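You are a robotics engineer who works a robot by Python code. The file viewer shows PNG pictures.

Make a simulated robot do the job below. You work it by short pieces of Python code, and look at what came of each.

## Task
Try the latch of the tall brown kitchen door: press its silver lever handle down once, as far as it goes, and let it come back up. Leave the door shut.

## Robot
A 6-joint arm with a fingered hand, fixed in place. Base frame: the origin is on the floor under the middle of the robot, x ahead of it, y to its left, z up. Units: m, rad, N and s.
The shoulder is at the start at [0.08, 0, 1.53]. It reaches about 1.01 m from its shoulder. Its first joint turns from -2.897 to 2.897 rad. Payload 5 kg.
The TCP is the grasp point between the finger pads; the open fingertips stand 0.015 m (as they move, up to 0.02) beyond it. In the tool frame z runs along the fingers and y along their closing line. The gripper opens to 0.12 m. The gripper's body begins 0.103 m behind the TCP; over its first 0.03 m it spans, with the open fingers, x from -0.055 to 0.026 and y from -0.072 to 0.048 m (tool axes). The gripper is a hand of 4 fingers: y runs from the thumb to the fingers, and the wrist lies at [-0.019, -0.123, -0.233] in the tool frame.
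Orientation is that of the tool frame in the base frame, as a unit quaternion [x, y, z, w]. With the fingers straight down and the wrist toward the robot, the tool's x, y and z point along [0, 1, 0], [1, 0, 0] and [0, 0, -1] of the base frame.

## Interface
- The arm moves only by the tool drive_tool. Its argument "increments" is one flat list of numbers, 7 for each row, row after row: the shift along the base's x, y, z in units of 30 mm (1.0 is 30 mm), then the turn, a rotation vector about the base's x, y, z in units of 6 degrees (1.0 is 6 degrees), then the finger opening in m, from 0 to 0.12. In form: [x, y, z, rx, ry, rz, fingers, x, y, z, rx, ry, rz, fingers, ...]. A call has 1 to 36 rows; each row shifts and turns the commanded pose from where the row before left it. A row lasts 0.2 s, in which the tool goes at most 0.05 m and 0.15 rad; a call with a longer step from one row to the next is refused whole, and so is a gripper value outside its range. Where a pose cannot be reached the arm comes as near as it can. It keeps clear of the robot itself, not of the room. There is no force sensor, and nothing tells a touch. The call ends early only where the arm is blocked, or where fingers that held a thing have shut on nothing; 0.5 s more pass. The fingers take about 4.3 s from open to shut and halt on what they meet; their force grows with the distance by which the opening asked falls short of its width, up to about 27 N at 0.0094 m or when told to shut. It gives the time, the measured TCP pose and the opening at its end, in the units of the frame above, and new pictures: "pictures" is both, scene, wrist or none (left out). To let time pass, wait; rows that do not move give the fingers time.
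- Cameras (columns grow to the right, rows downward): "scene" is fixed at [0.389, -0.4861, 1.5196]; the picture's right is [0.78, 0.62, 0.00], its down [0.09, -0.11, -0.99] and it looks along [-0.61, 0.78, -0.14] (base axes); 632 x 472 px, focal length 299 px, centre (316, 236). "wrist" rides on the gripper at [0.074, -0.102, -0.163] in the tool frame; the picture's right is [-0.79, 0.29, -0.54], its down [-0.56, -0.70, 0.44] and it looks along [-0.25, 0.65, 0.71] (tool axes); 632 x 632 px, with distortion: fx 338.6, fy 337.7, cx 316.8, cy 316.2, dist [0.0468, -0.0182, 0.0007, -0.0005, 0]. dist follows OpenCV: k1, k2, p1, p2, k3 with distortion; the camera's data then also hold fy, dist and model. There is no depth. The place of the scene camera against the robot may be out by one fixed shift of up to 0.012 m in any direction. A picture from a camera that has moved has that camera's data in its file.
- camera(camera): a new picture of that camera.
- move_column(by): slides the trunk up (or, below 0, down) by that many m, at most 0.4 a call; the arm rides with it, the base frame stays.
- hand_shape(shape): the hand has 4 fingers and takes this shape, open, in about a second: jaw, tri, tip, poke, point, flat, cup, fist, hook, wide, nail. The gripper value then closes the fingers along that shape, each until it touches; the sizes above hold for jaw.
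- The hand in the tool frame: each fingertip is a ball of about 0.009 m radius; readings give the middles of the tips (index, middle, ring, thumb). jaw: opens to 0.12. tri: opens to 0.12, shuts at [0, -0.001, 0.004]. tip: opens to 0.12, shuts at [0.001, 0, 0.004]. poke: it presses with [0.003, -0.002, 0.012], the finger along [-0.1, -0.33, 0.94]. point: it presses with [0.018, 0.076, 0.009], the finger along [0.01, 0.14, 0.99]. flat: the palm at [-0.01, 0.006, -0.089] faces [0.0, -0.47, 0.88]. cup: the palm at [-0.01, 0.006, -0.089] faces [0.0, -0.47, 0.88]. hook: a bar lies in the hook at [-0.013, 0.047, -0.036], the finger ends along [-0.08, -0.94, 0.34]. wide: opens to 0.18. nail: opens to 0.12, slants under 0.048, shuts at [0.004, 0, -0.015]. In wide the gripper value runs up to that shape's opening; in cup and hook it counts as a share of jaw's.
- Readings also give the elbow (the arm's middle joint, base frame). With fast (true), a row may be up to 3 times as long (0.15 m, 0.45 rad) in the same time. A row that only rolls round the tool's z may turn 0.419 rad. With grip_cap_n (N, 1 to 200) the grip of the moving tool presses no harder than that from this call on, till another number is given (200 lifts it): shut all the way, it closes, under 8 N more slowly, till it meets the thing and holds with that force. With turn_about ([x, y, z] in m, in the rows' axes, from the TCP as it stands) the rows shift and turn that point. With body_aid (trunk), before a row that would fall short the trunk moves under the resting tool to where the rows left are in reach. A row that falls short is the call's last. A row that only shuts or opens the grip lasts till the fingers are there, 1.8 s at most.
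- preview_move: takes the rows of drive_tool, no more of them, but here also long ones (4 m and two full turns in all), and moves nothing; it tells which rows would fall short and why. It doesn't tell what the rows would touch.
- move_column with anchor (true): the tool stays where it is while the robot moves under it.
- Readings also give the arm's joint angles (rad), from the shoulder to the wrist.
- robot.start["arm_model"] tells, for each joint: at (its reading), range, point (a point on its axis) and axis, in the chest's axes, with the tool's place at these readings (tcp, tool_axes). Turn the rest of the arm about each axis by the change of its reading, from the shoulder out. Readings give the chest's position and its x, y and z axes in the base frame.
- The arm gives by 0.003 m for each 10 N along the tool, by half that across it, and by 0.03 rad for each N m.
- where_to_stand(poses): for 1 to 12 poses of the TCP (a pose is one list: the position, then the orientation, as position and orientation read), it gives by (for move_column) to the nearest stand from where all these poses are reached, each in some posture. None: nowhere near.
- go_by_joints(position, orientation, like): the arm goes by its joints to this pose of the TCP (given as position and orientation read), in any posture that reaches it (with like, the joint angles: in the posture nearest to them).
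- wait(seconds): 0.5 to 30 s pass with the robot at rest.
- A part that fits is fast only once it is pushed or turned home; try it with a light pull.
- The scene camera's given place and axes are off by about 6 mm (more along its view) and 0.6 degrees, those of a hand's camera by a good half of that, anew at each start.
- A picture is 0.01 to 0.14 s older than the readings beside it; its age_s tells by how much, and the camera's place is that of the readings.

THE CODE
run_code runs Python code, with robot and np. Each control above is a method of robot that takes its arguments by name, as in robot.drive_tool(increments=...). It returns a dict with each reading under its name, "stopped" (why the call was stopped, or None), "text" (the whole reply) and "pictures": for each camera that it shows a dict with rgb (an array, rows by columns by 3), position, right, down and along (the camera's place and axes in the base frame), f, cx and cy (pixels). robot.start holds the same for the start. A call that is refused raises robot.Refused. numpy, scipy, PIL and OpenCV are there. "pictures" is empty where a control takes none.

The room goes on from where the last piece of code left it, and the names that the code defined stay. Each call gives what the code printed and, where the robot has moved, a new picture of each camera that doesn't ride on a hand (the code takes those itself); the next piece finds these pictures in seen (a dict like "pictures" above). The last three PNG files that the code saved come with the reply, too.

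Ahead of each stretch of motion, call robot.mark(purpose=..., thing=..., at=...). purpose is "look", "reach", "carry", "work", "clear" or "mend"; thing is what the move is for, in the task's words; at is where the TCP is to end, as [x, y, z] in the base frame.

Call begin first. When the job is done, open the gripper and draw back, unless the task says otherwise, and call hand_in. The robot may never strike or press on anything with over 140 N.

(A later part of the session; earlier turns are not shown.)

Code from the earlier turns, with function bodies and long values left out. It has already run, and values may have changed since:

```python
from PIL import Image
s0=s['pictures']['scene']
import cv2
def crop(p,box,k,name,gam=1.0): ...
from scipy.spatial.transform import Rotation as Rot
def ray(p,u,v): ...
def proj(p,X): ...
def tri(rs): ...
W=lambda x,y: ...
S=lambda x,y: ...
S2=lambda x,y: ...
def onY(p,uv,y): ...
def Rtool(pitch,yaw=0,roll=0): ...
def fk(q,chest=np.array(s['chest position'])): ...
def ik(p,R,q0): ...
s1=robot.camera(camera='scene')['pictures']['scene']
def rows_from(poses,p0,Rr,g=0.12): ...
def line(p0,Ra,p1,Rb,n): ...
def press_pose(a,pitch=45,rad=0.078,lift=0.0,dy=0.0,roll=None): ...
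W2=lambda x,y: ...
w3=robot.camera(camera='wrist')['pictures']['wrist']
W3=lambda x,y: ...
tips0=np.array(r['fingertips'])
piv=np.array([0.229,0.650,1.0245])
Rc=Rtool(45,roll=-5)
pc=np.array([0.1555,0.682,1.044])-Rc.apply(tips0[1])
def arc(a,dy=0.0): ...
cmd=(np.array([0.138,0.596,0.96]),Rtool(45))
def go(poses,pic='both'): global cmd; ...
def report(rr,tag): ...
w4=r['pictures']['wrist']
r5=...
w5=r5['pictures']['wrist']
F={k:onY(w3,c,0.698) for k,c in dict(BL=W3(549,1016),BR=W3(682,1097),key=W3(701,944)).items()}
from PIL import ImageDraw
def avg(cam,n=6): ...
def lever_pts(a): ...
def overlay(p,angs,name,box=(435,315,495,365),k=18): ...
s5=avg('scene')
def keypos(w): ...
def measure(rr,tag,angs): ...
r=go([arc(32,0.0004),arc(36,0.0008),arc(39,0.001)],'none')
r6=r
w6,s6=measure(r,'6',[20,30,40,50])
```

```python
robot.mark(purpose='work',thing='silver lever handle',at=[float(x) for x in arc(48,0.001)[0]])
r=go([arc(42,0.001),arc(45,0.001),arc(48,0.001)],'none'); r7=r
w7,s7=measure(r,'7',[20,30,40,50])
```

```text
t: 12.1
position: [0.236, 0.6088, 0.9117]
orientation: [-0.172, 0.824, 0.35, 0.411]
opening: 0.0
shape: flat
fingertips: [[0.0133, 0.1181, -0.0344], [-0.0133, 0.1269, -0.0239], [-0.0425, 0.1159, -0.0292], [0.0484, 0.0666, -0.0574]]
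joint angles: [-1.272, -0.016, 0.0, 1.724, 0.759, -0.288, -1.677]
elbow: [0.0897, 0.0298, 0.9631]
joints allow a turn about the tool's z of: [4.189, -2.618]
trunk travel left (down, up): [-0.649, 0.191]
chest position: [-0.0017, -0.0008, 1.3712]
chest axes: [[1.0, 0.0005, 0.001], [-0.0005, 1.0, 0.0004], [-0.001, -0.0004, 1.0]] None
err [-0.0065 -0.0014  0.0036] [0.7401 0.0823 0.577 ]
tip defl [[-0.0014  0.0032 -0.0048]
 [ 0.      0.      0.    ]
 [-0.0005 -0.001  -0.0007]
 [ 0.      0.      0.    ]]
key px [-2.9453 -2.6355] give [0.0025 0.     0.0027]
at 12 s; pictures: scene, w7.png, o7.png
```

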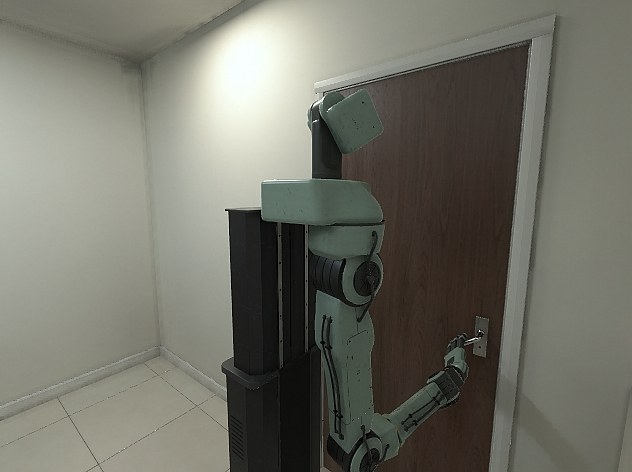

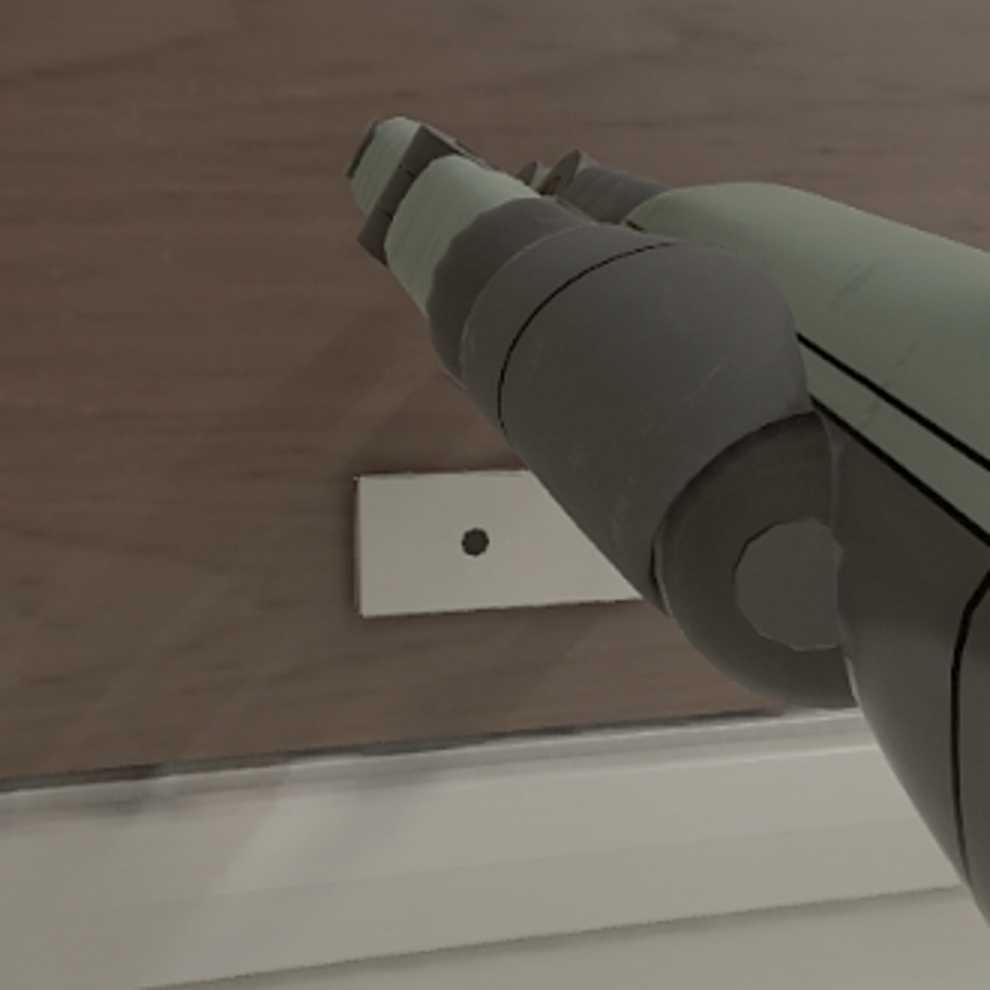

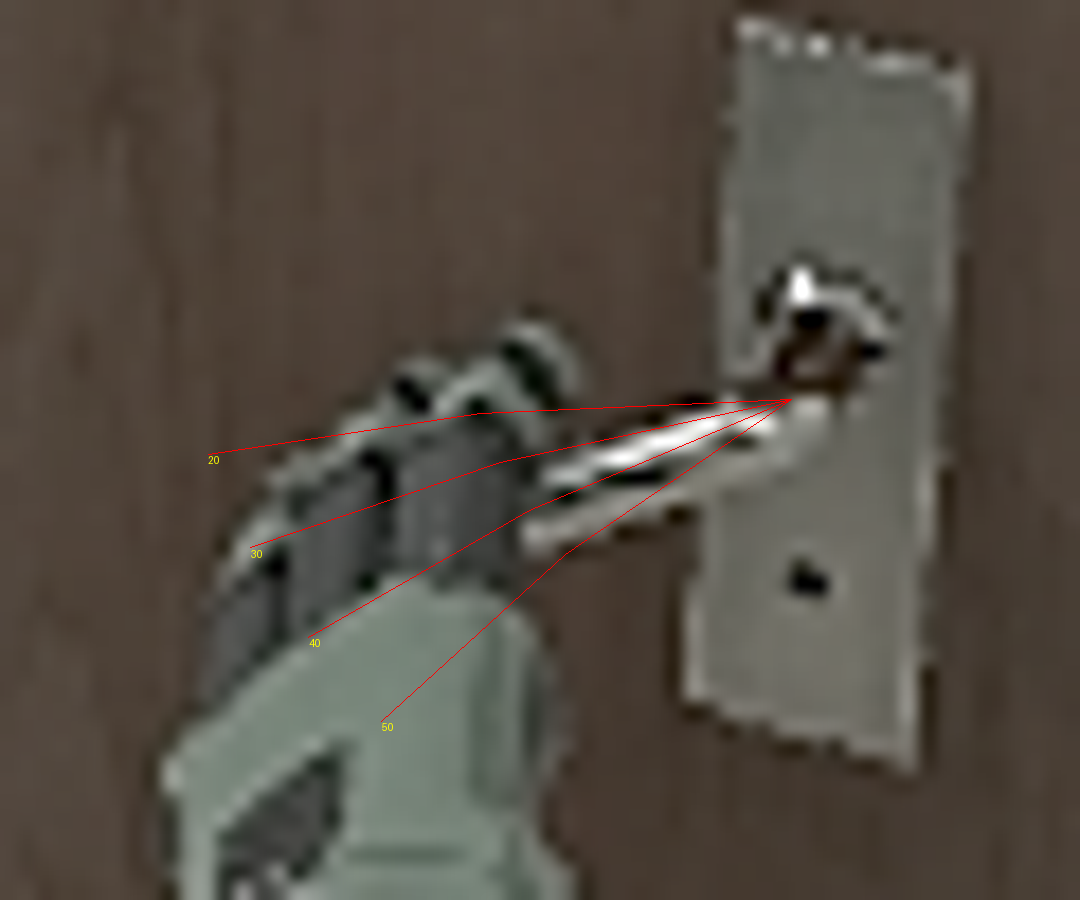

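```python
from scipy.ndimage import map_coordinates
def prof(p,a):
    g=p['rgb'].astype(float).mean(2); Q=Rot.from_euler('y',-a,degrees=True); out=[]
    for rr in np.arange(0.022,0.05,0.002):
        c=proj(p,piv+Q.apply([-rr,0,0]))-[2.65,0]+[-0.3,0.6]
        vs=np.arange(-3.5,3.6,0.25); out.append(map_coordinates(g,[c[1]+vs,c[0]+0*vs],order=3))
    return np.array(out)
ref=prof(s5,22.5).mean(0)
for n,p in (('rest',s1),('28',s5),('39',s6),('48',s7)):
    A=np.arange(-5,55,0.25); c=[np.corrcoef(prof(p,a).mean(0),ref)[0,1] for a in A]; print(n,A[np.argmax(c)],round(max(c),2))
for rr,a in ((r5,22.5),(r6,33),(r7,36)):
    T=np.array(rr['position'])+Rot.from_quat(rr['orientation']).apply(rr['fingertips'])
    print(a,Rot.from_euler('y',a,degrees=True).apply(T[:3]-piv))
```

```text
rest 1.0 0.88
28 22.5 1.0
39 31.25 0.97
48 35.0 0.92
22.5 [[-0.1047  0.0188  0.0019]
 [-0.0772  0.0308  0.0134]
 [-0.0478  0.0192  0.0148]]
33 [[-0.1039  0.0195  0.0061]
 [-0.0773  0.033   0.0136]
 [-0.0479  0.0215  0.0153]]
36 [[-0.1048  0.0163  0.0049]
 [-0.079   0.0299  0.0117]
 [-0.0499  0.0183  0.0161]]
at 12 s; pictures: none, as the robot has not moved
```

```python
robot.mark(purpose='work',thing='silver lever handle',at=[float(x) for x in arc(50.5,0.002)[0]])
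r=go([arc(50.5,0.002)],'none'); r8=r
w8,s8=measure(r,'8',[20,30,40,50])
A=np.arange(-5,55,0.25); c=[np.corrcoef(prof(s8,a).mean(0),ref)[0,1] for a in A]; print(A[np.argmax(c)],round(max(c),2))
```

```text
t: 12.8
position: [0.2369, 0.6114, 0.9163]
orientation: [-0.18, 0.814, 0.351, 0.427]
opening: 0.1151
shape: flat
fingertips: [[0.0147, 0.1163, -0.0301], [-0.0138, 0.128, -0.0241], [-0.0425, 0.1159, -0.0292], [0.0484, 0.0666, -0.0574]]
joint angles: [-1.269, -0.016, 0.0, 1.723, 0.813, -0.286, -1.768]
elbow: [0.0887, 0.0304, 0.9615]
joints allow a turn about the tool's z of: [0.175, -2.618]
trunk travel left (down, up): [-0.649, 0.191]
chest position: [-0.0031, -0.0015, 1.3705]
chest axes: [[1.0, 0.0009, 0.0026], [-0.0009, 1.0, 0.001], [-0.0026, -0.001, 1.0]] None
err [-0.0106  0.0002  0.0075] [1.1412 0.2998 0.9749]
tip defl [[ 0.      0.0014 -0.0005]
 [-0.0005  0.0011 -0.0002]
 [-0.0005 -0.001  -0.0007]
 [ 0.      0.      0.    ]]
key px [-3.0389 -2.653 ] give [0.0024 0.     0.0029]
35.0 0.92
at 13 s; pictures: scene, w8.png, o8.png
```

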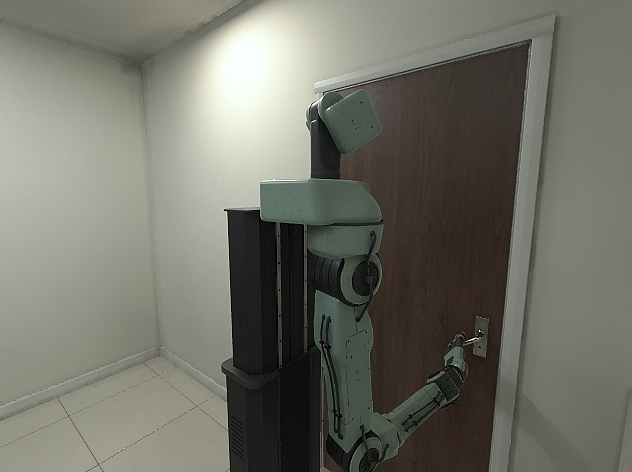

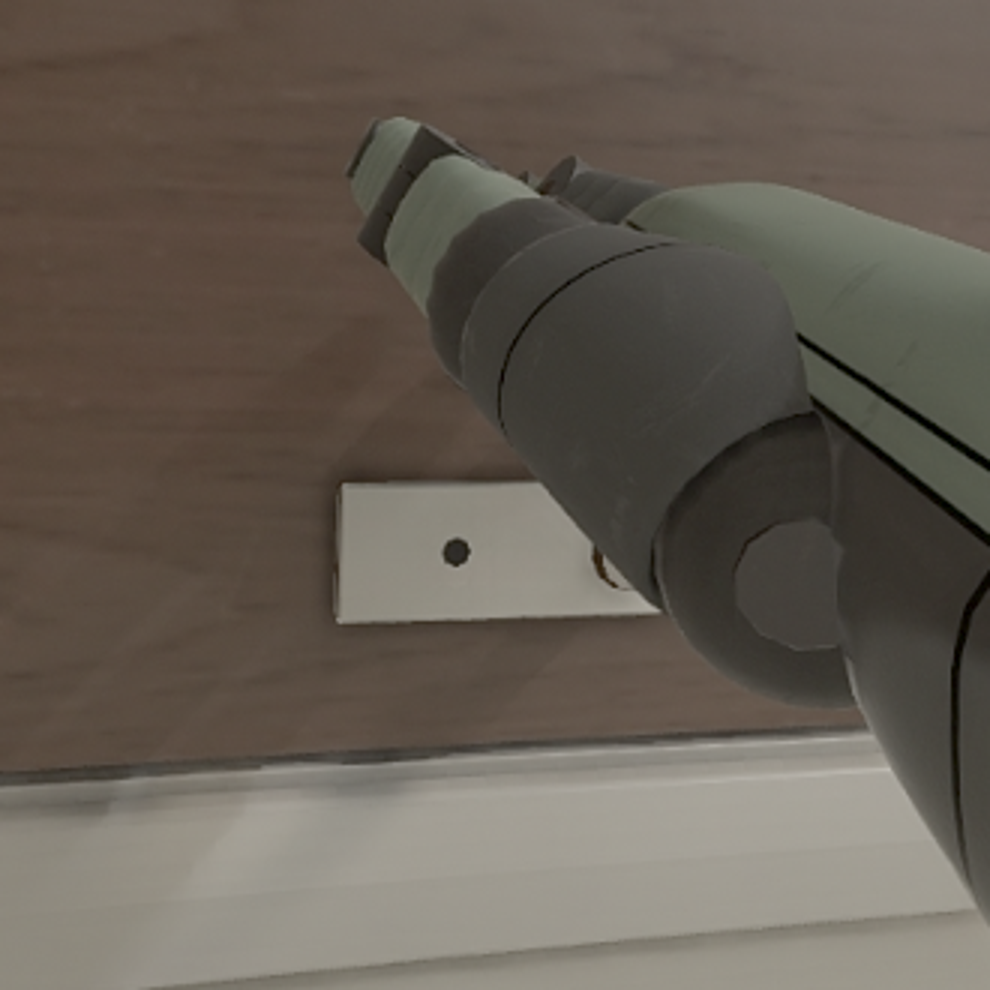

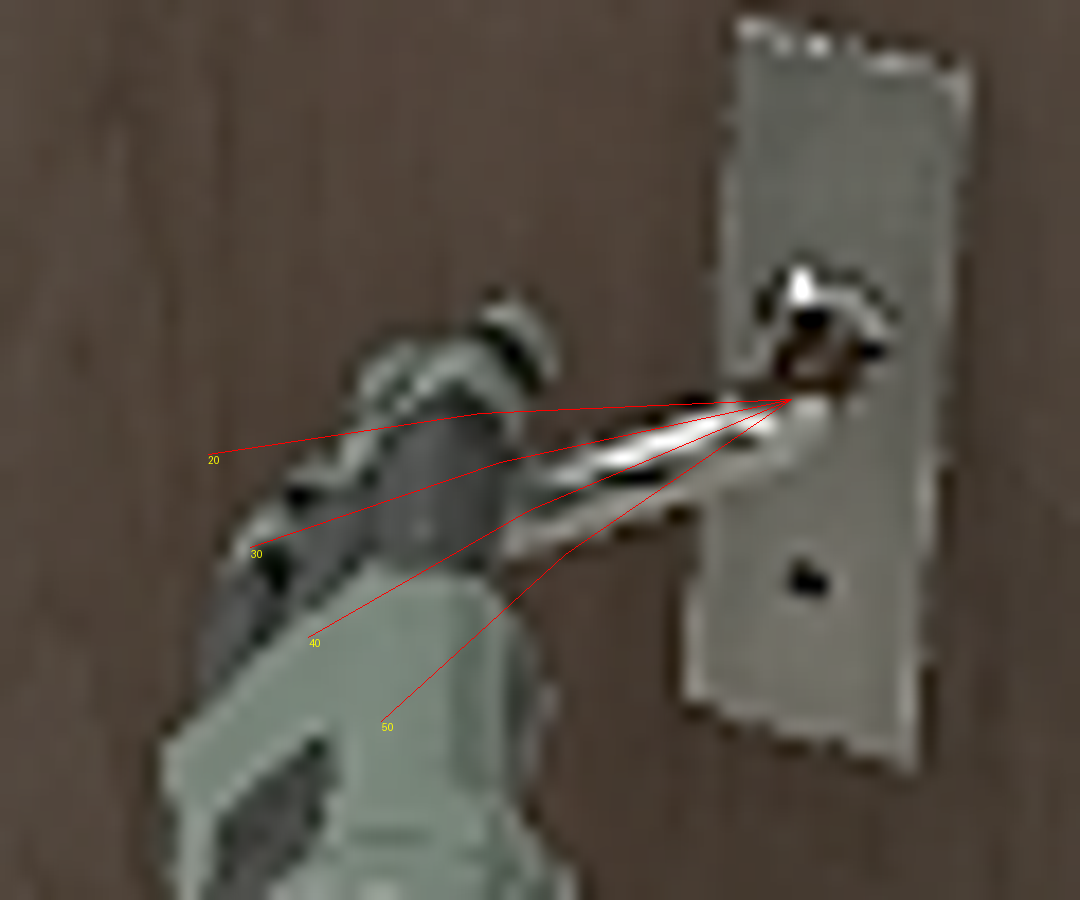

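```python
poses=[]
for a in (47,43,38,33,28,23,18,13,8,3,-1,-4):
    p,R=arc(a,0.002); poses.append((p+[0.005*np.clip((35-a)/35,0,1),0,0],R))
robot.mark(purpose='work',thing='silver lever handle',at=[float(x) for x in poses[-1][0]])
r=go(poses,'none'); r9=r
w9,s9=measure(r,'9',[0,10])
c=[np.corrcoef(prof(s9,a).mean(0),ref)[0,1] for a in A]; print(A[np.argmax(c)],round(max(c),2))
print(np.array(r['position'])+Rot.from_quat(r['orientation']).apply(r['fingertips']))
```

```text
t: 15.7
position: [0.1486, 0.6114, 0.9411]
orientation: [-0.003, 0.924, 0.383, 0.008]
opening: 0.0
shape: flat
fingertips: [[0.0139, 0.1163, -0.0293], [-0.0139, 0.1264, -0.0225], [-0.0425, 0.1159, -0.0292], [0.0484, 0.0666, -0.0574]]
joint angles: [-1.33, -0.016, 0.0, 1.866, 0.531, -0.48, -0.531]
elbow: [0.0868, 0.0354, 0.9621]
joints allow a turn about the tool's z of: [0.0, -2.793]
trunk travel left (down, up): [-0.649, 0.191]
chest position: [0.0008, 0.0003, 1.3699]
chest axes: [[1.0, -0.0001, 0.0], [0.0001, 1.0, -0.0002], [0.0, 0.0002, 1.0]] None
err [-0.002   0.0002 -0.0011] [ 0.0285  0.0217 -0.033 ]
tip defl [[-0.0008  0.0014  0.0003]
 [-0.0006 -0.0005  0.0014]
 [-0.0005 -0.001  -0.0007]
 [ 0.      0.      0.    ]]
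key px [ 0.8736 -0.7175] give [-0.0003  0.     -0.001 ]
1.5 0.68
[[0.133  0.6729 1.0438]
 [0.1607 0.6848 1.0466]
 [0.1894 0.6726 1.0444]
 [0.0987 0.6179 1.0279]]
at 16 s; pictures: scene, w9.png, o9.png
```

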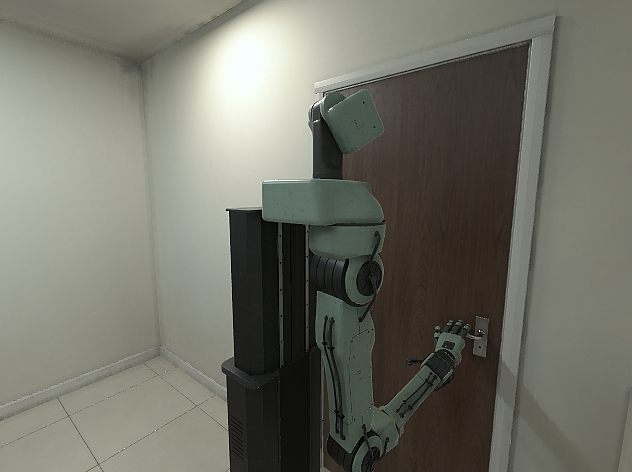

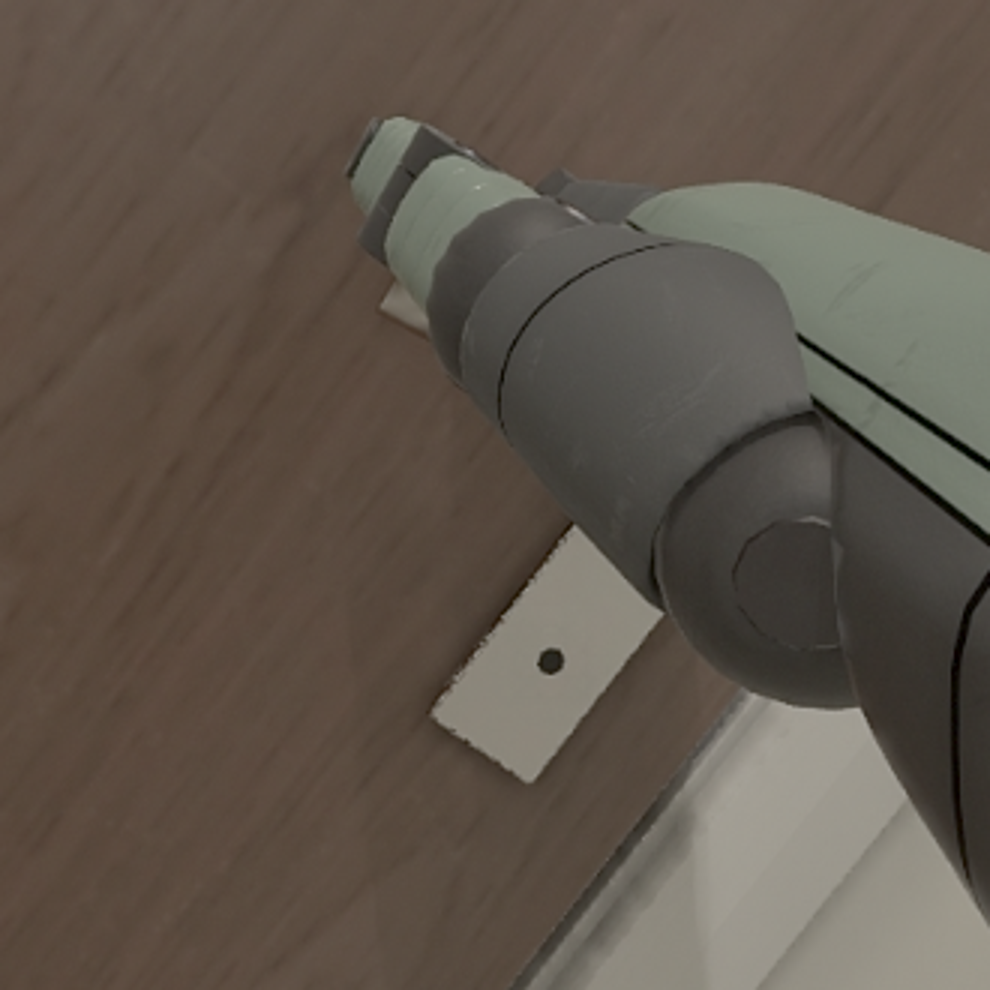

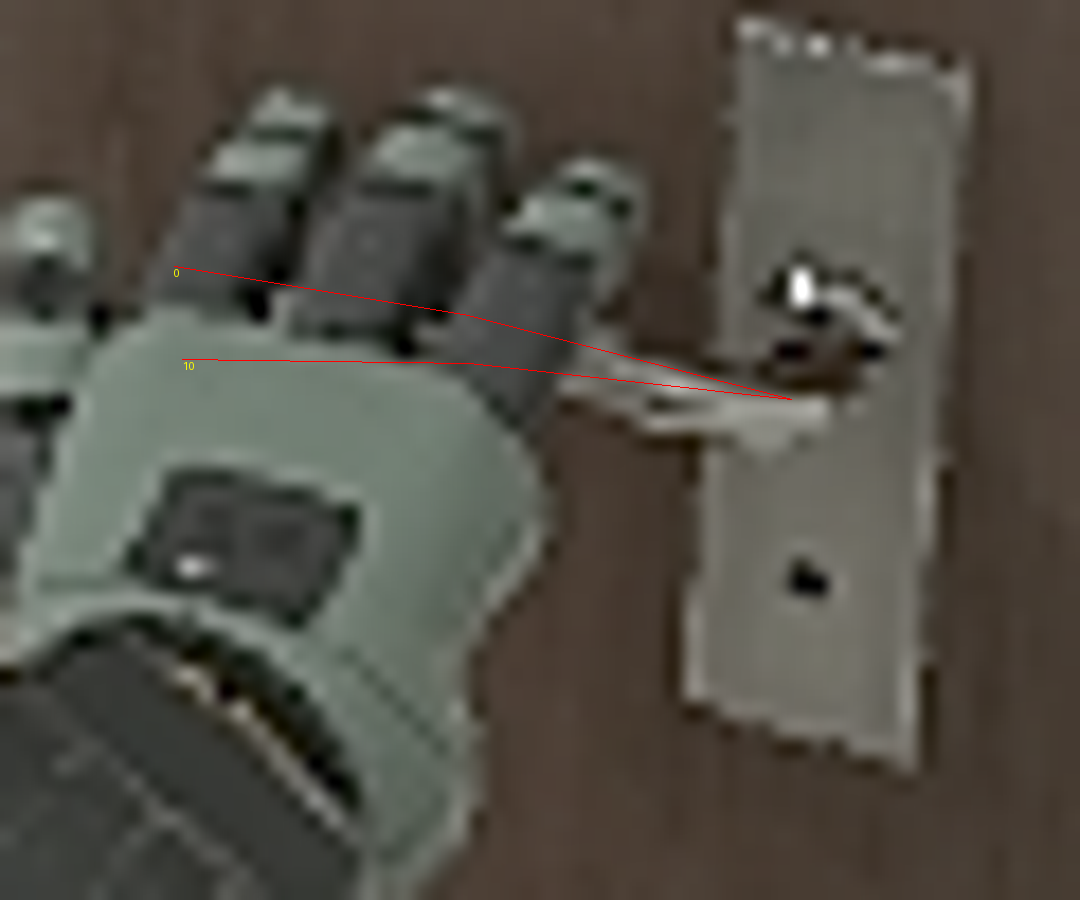

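```python
pe=cmd[0]+[0,-0.10,0.09]
poses=line(*cmd,pe,cmd[1],6)
pv=robot.preview_move(increments=rows_from(poses,*cmd))['text']; print(pv)
if pv.startswith('every'):
    robot.mark(purpose='clear',thing='silver lever handle',at=[float(x) for x in pe])
    r=go(poses,'none'); print(r['text'],r['stopped'])
    w10=avg('wrist',3); s10=avg('scene')
    overlay(s10,[0],'o10.png'); crop(w10,(0,0,632,632),2,'w10.png',0.6)
    d=np.abs(s10['rgb']-s0['rgb'].astype(float)).mean(2)
    Image.fromarray(np.clip(d*5,0,255).astype(np.uint8)).resize((1264,944)).save('diff.png')
    print('key',keypos(w10)-proj(w10,F['key']),'tip expected (x2)',(proj(w10,onY(w3,W3(491,501),0.650))+.5)*2)
```

```text
every row is in reach
fingertips at the last pose, as now bent (base frame): [[0.133, 0.572, 1.134], [0.162, 0.584, 1.138], [0.19, 0.572, 1.134], [0.099, 0.518, 1.118]]
t: 17.3
position: [0.1496, 0.5123, 1.0308]
orientation: [-0.004, 0.923, 0.384, 0.009]
opening: 0.0
shape: flat
fingertips: [[0.0147, 0.1158, -0.0296], [-0.0139, 0.1264, -0.0225], [-0.0425, 0.1159, -0.0292], [0.0484, 0.0666, -0.0574]]
joint angles: [-1.246, -0.18, 0.0, 2.306, 0.475, -0.759, -0.421]
elbow: [0.071, -0.0327, 0.9634]
joints allow a turn about the tool's z of: [2.094, -1.745]
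trunk travel left (down, up): [-0.649, 0.191]
chest position: [0.0008, 0.0, 1.3699]
chest axes: [[1.0, 0.0, 0.0001], [0.0, 1.0, 0.0001], [-0.0001, -0.0001, 1.0]] None
key [-0.2752 -1.0034] tip expected (x2) [506.2234 645.6521]
at 17 s; pictures: scene, o10.png, w10.png, diff.png
```

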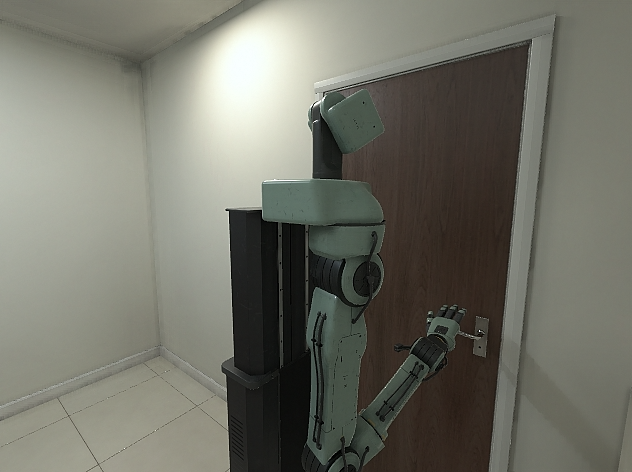

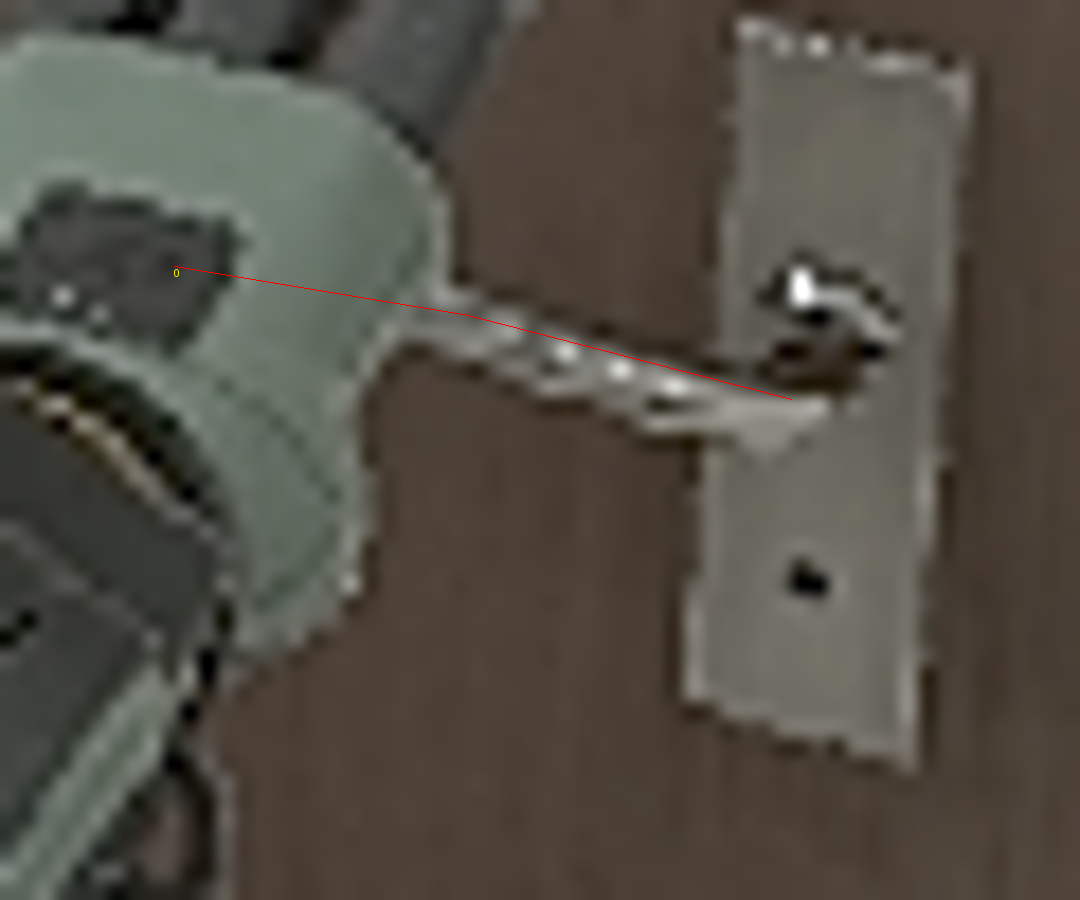

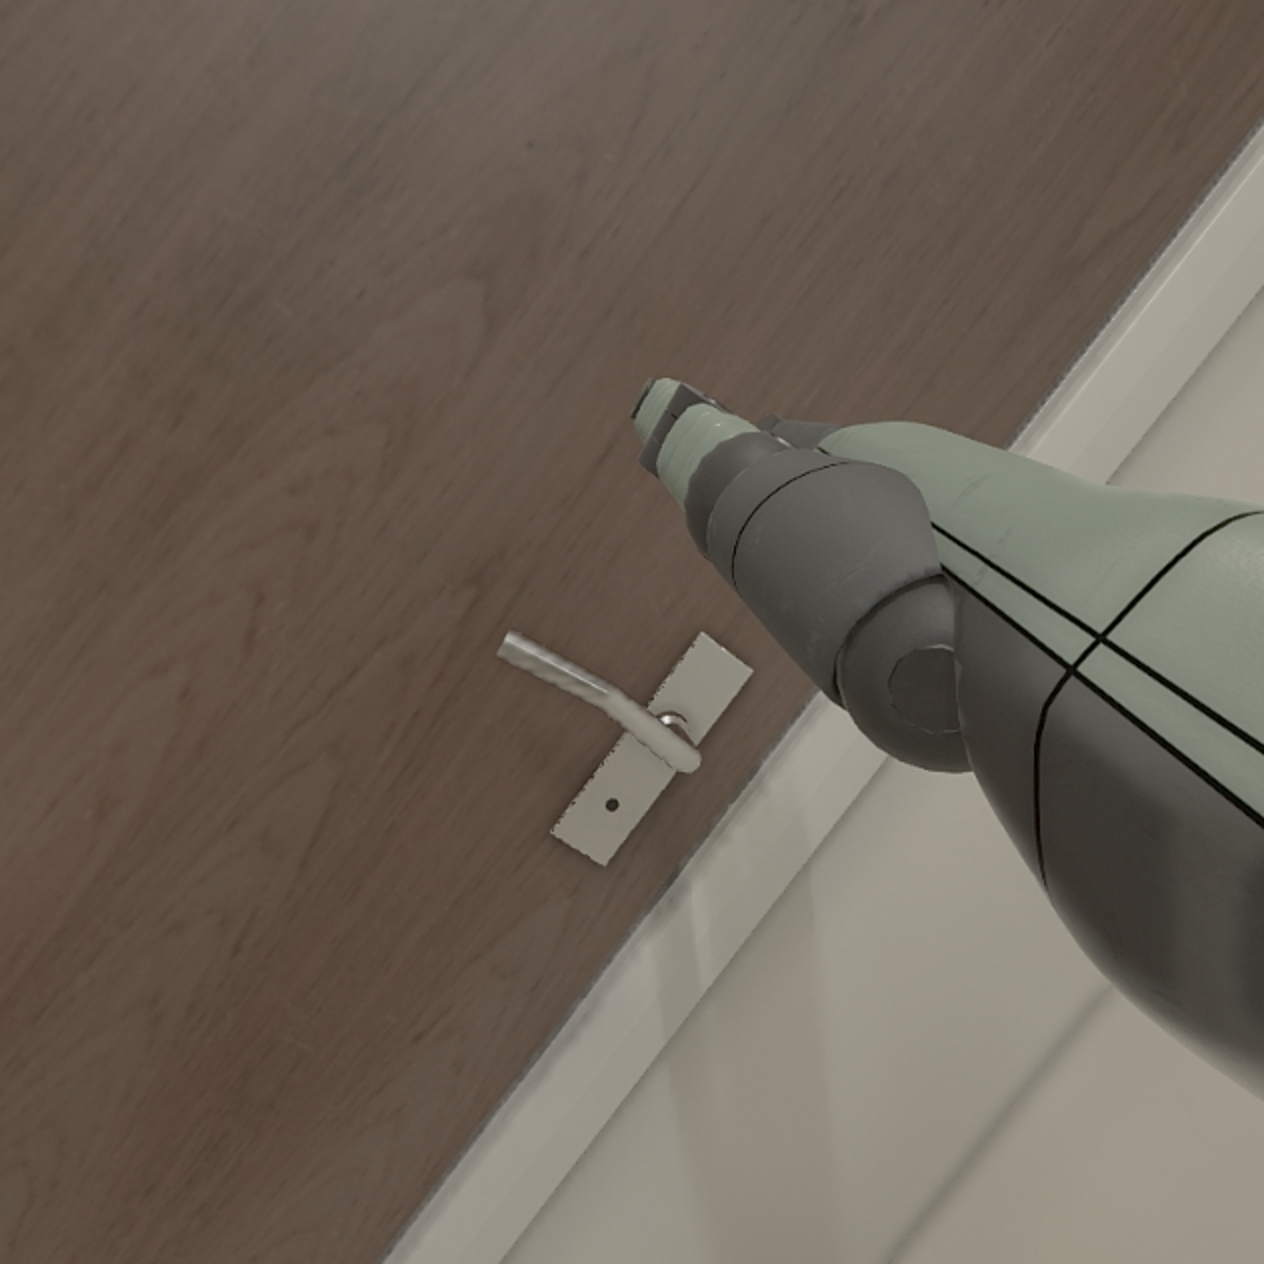

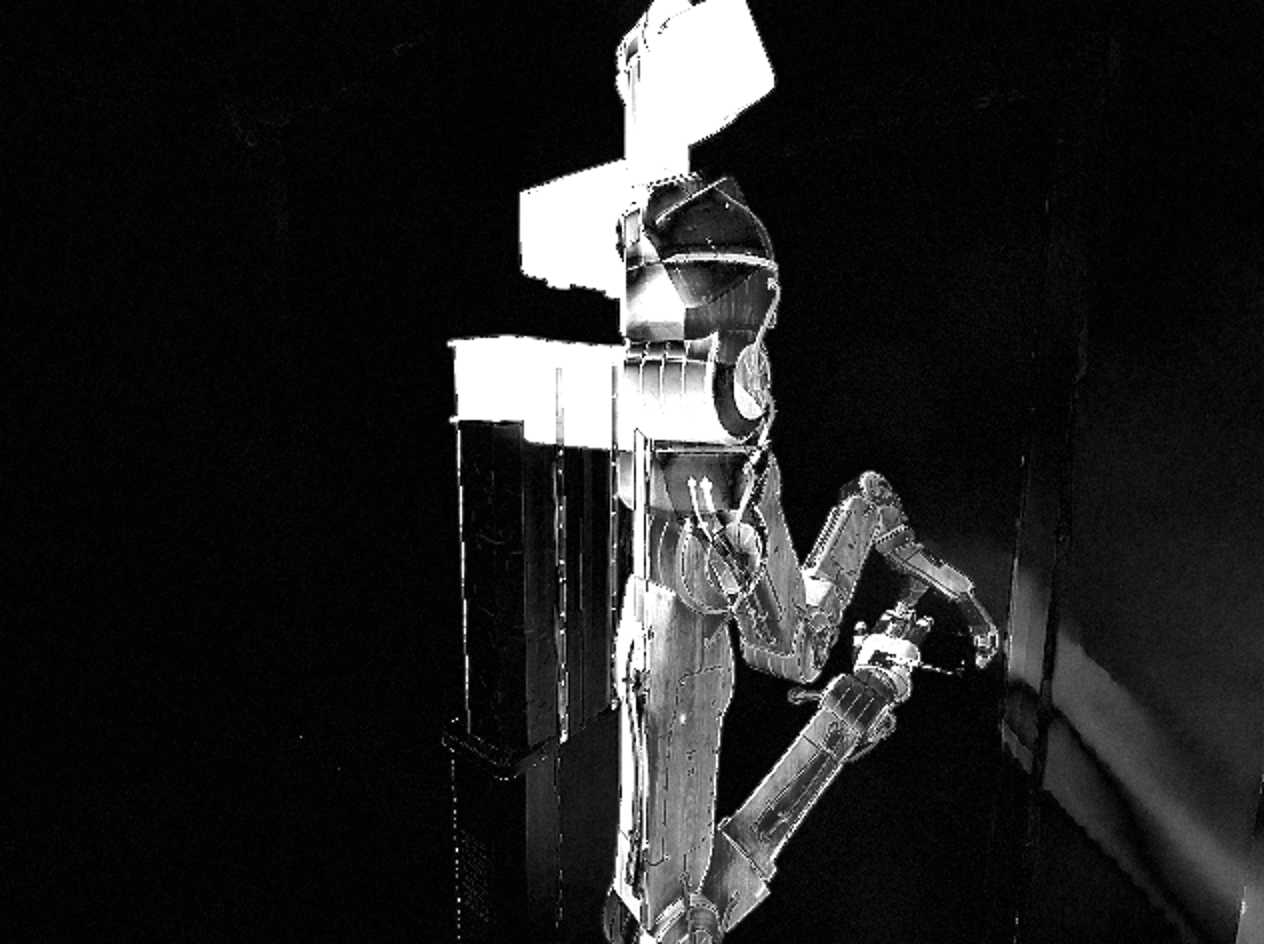

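Request:
hand_in()

```text
Handed in.
```

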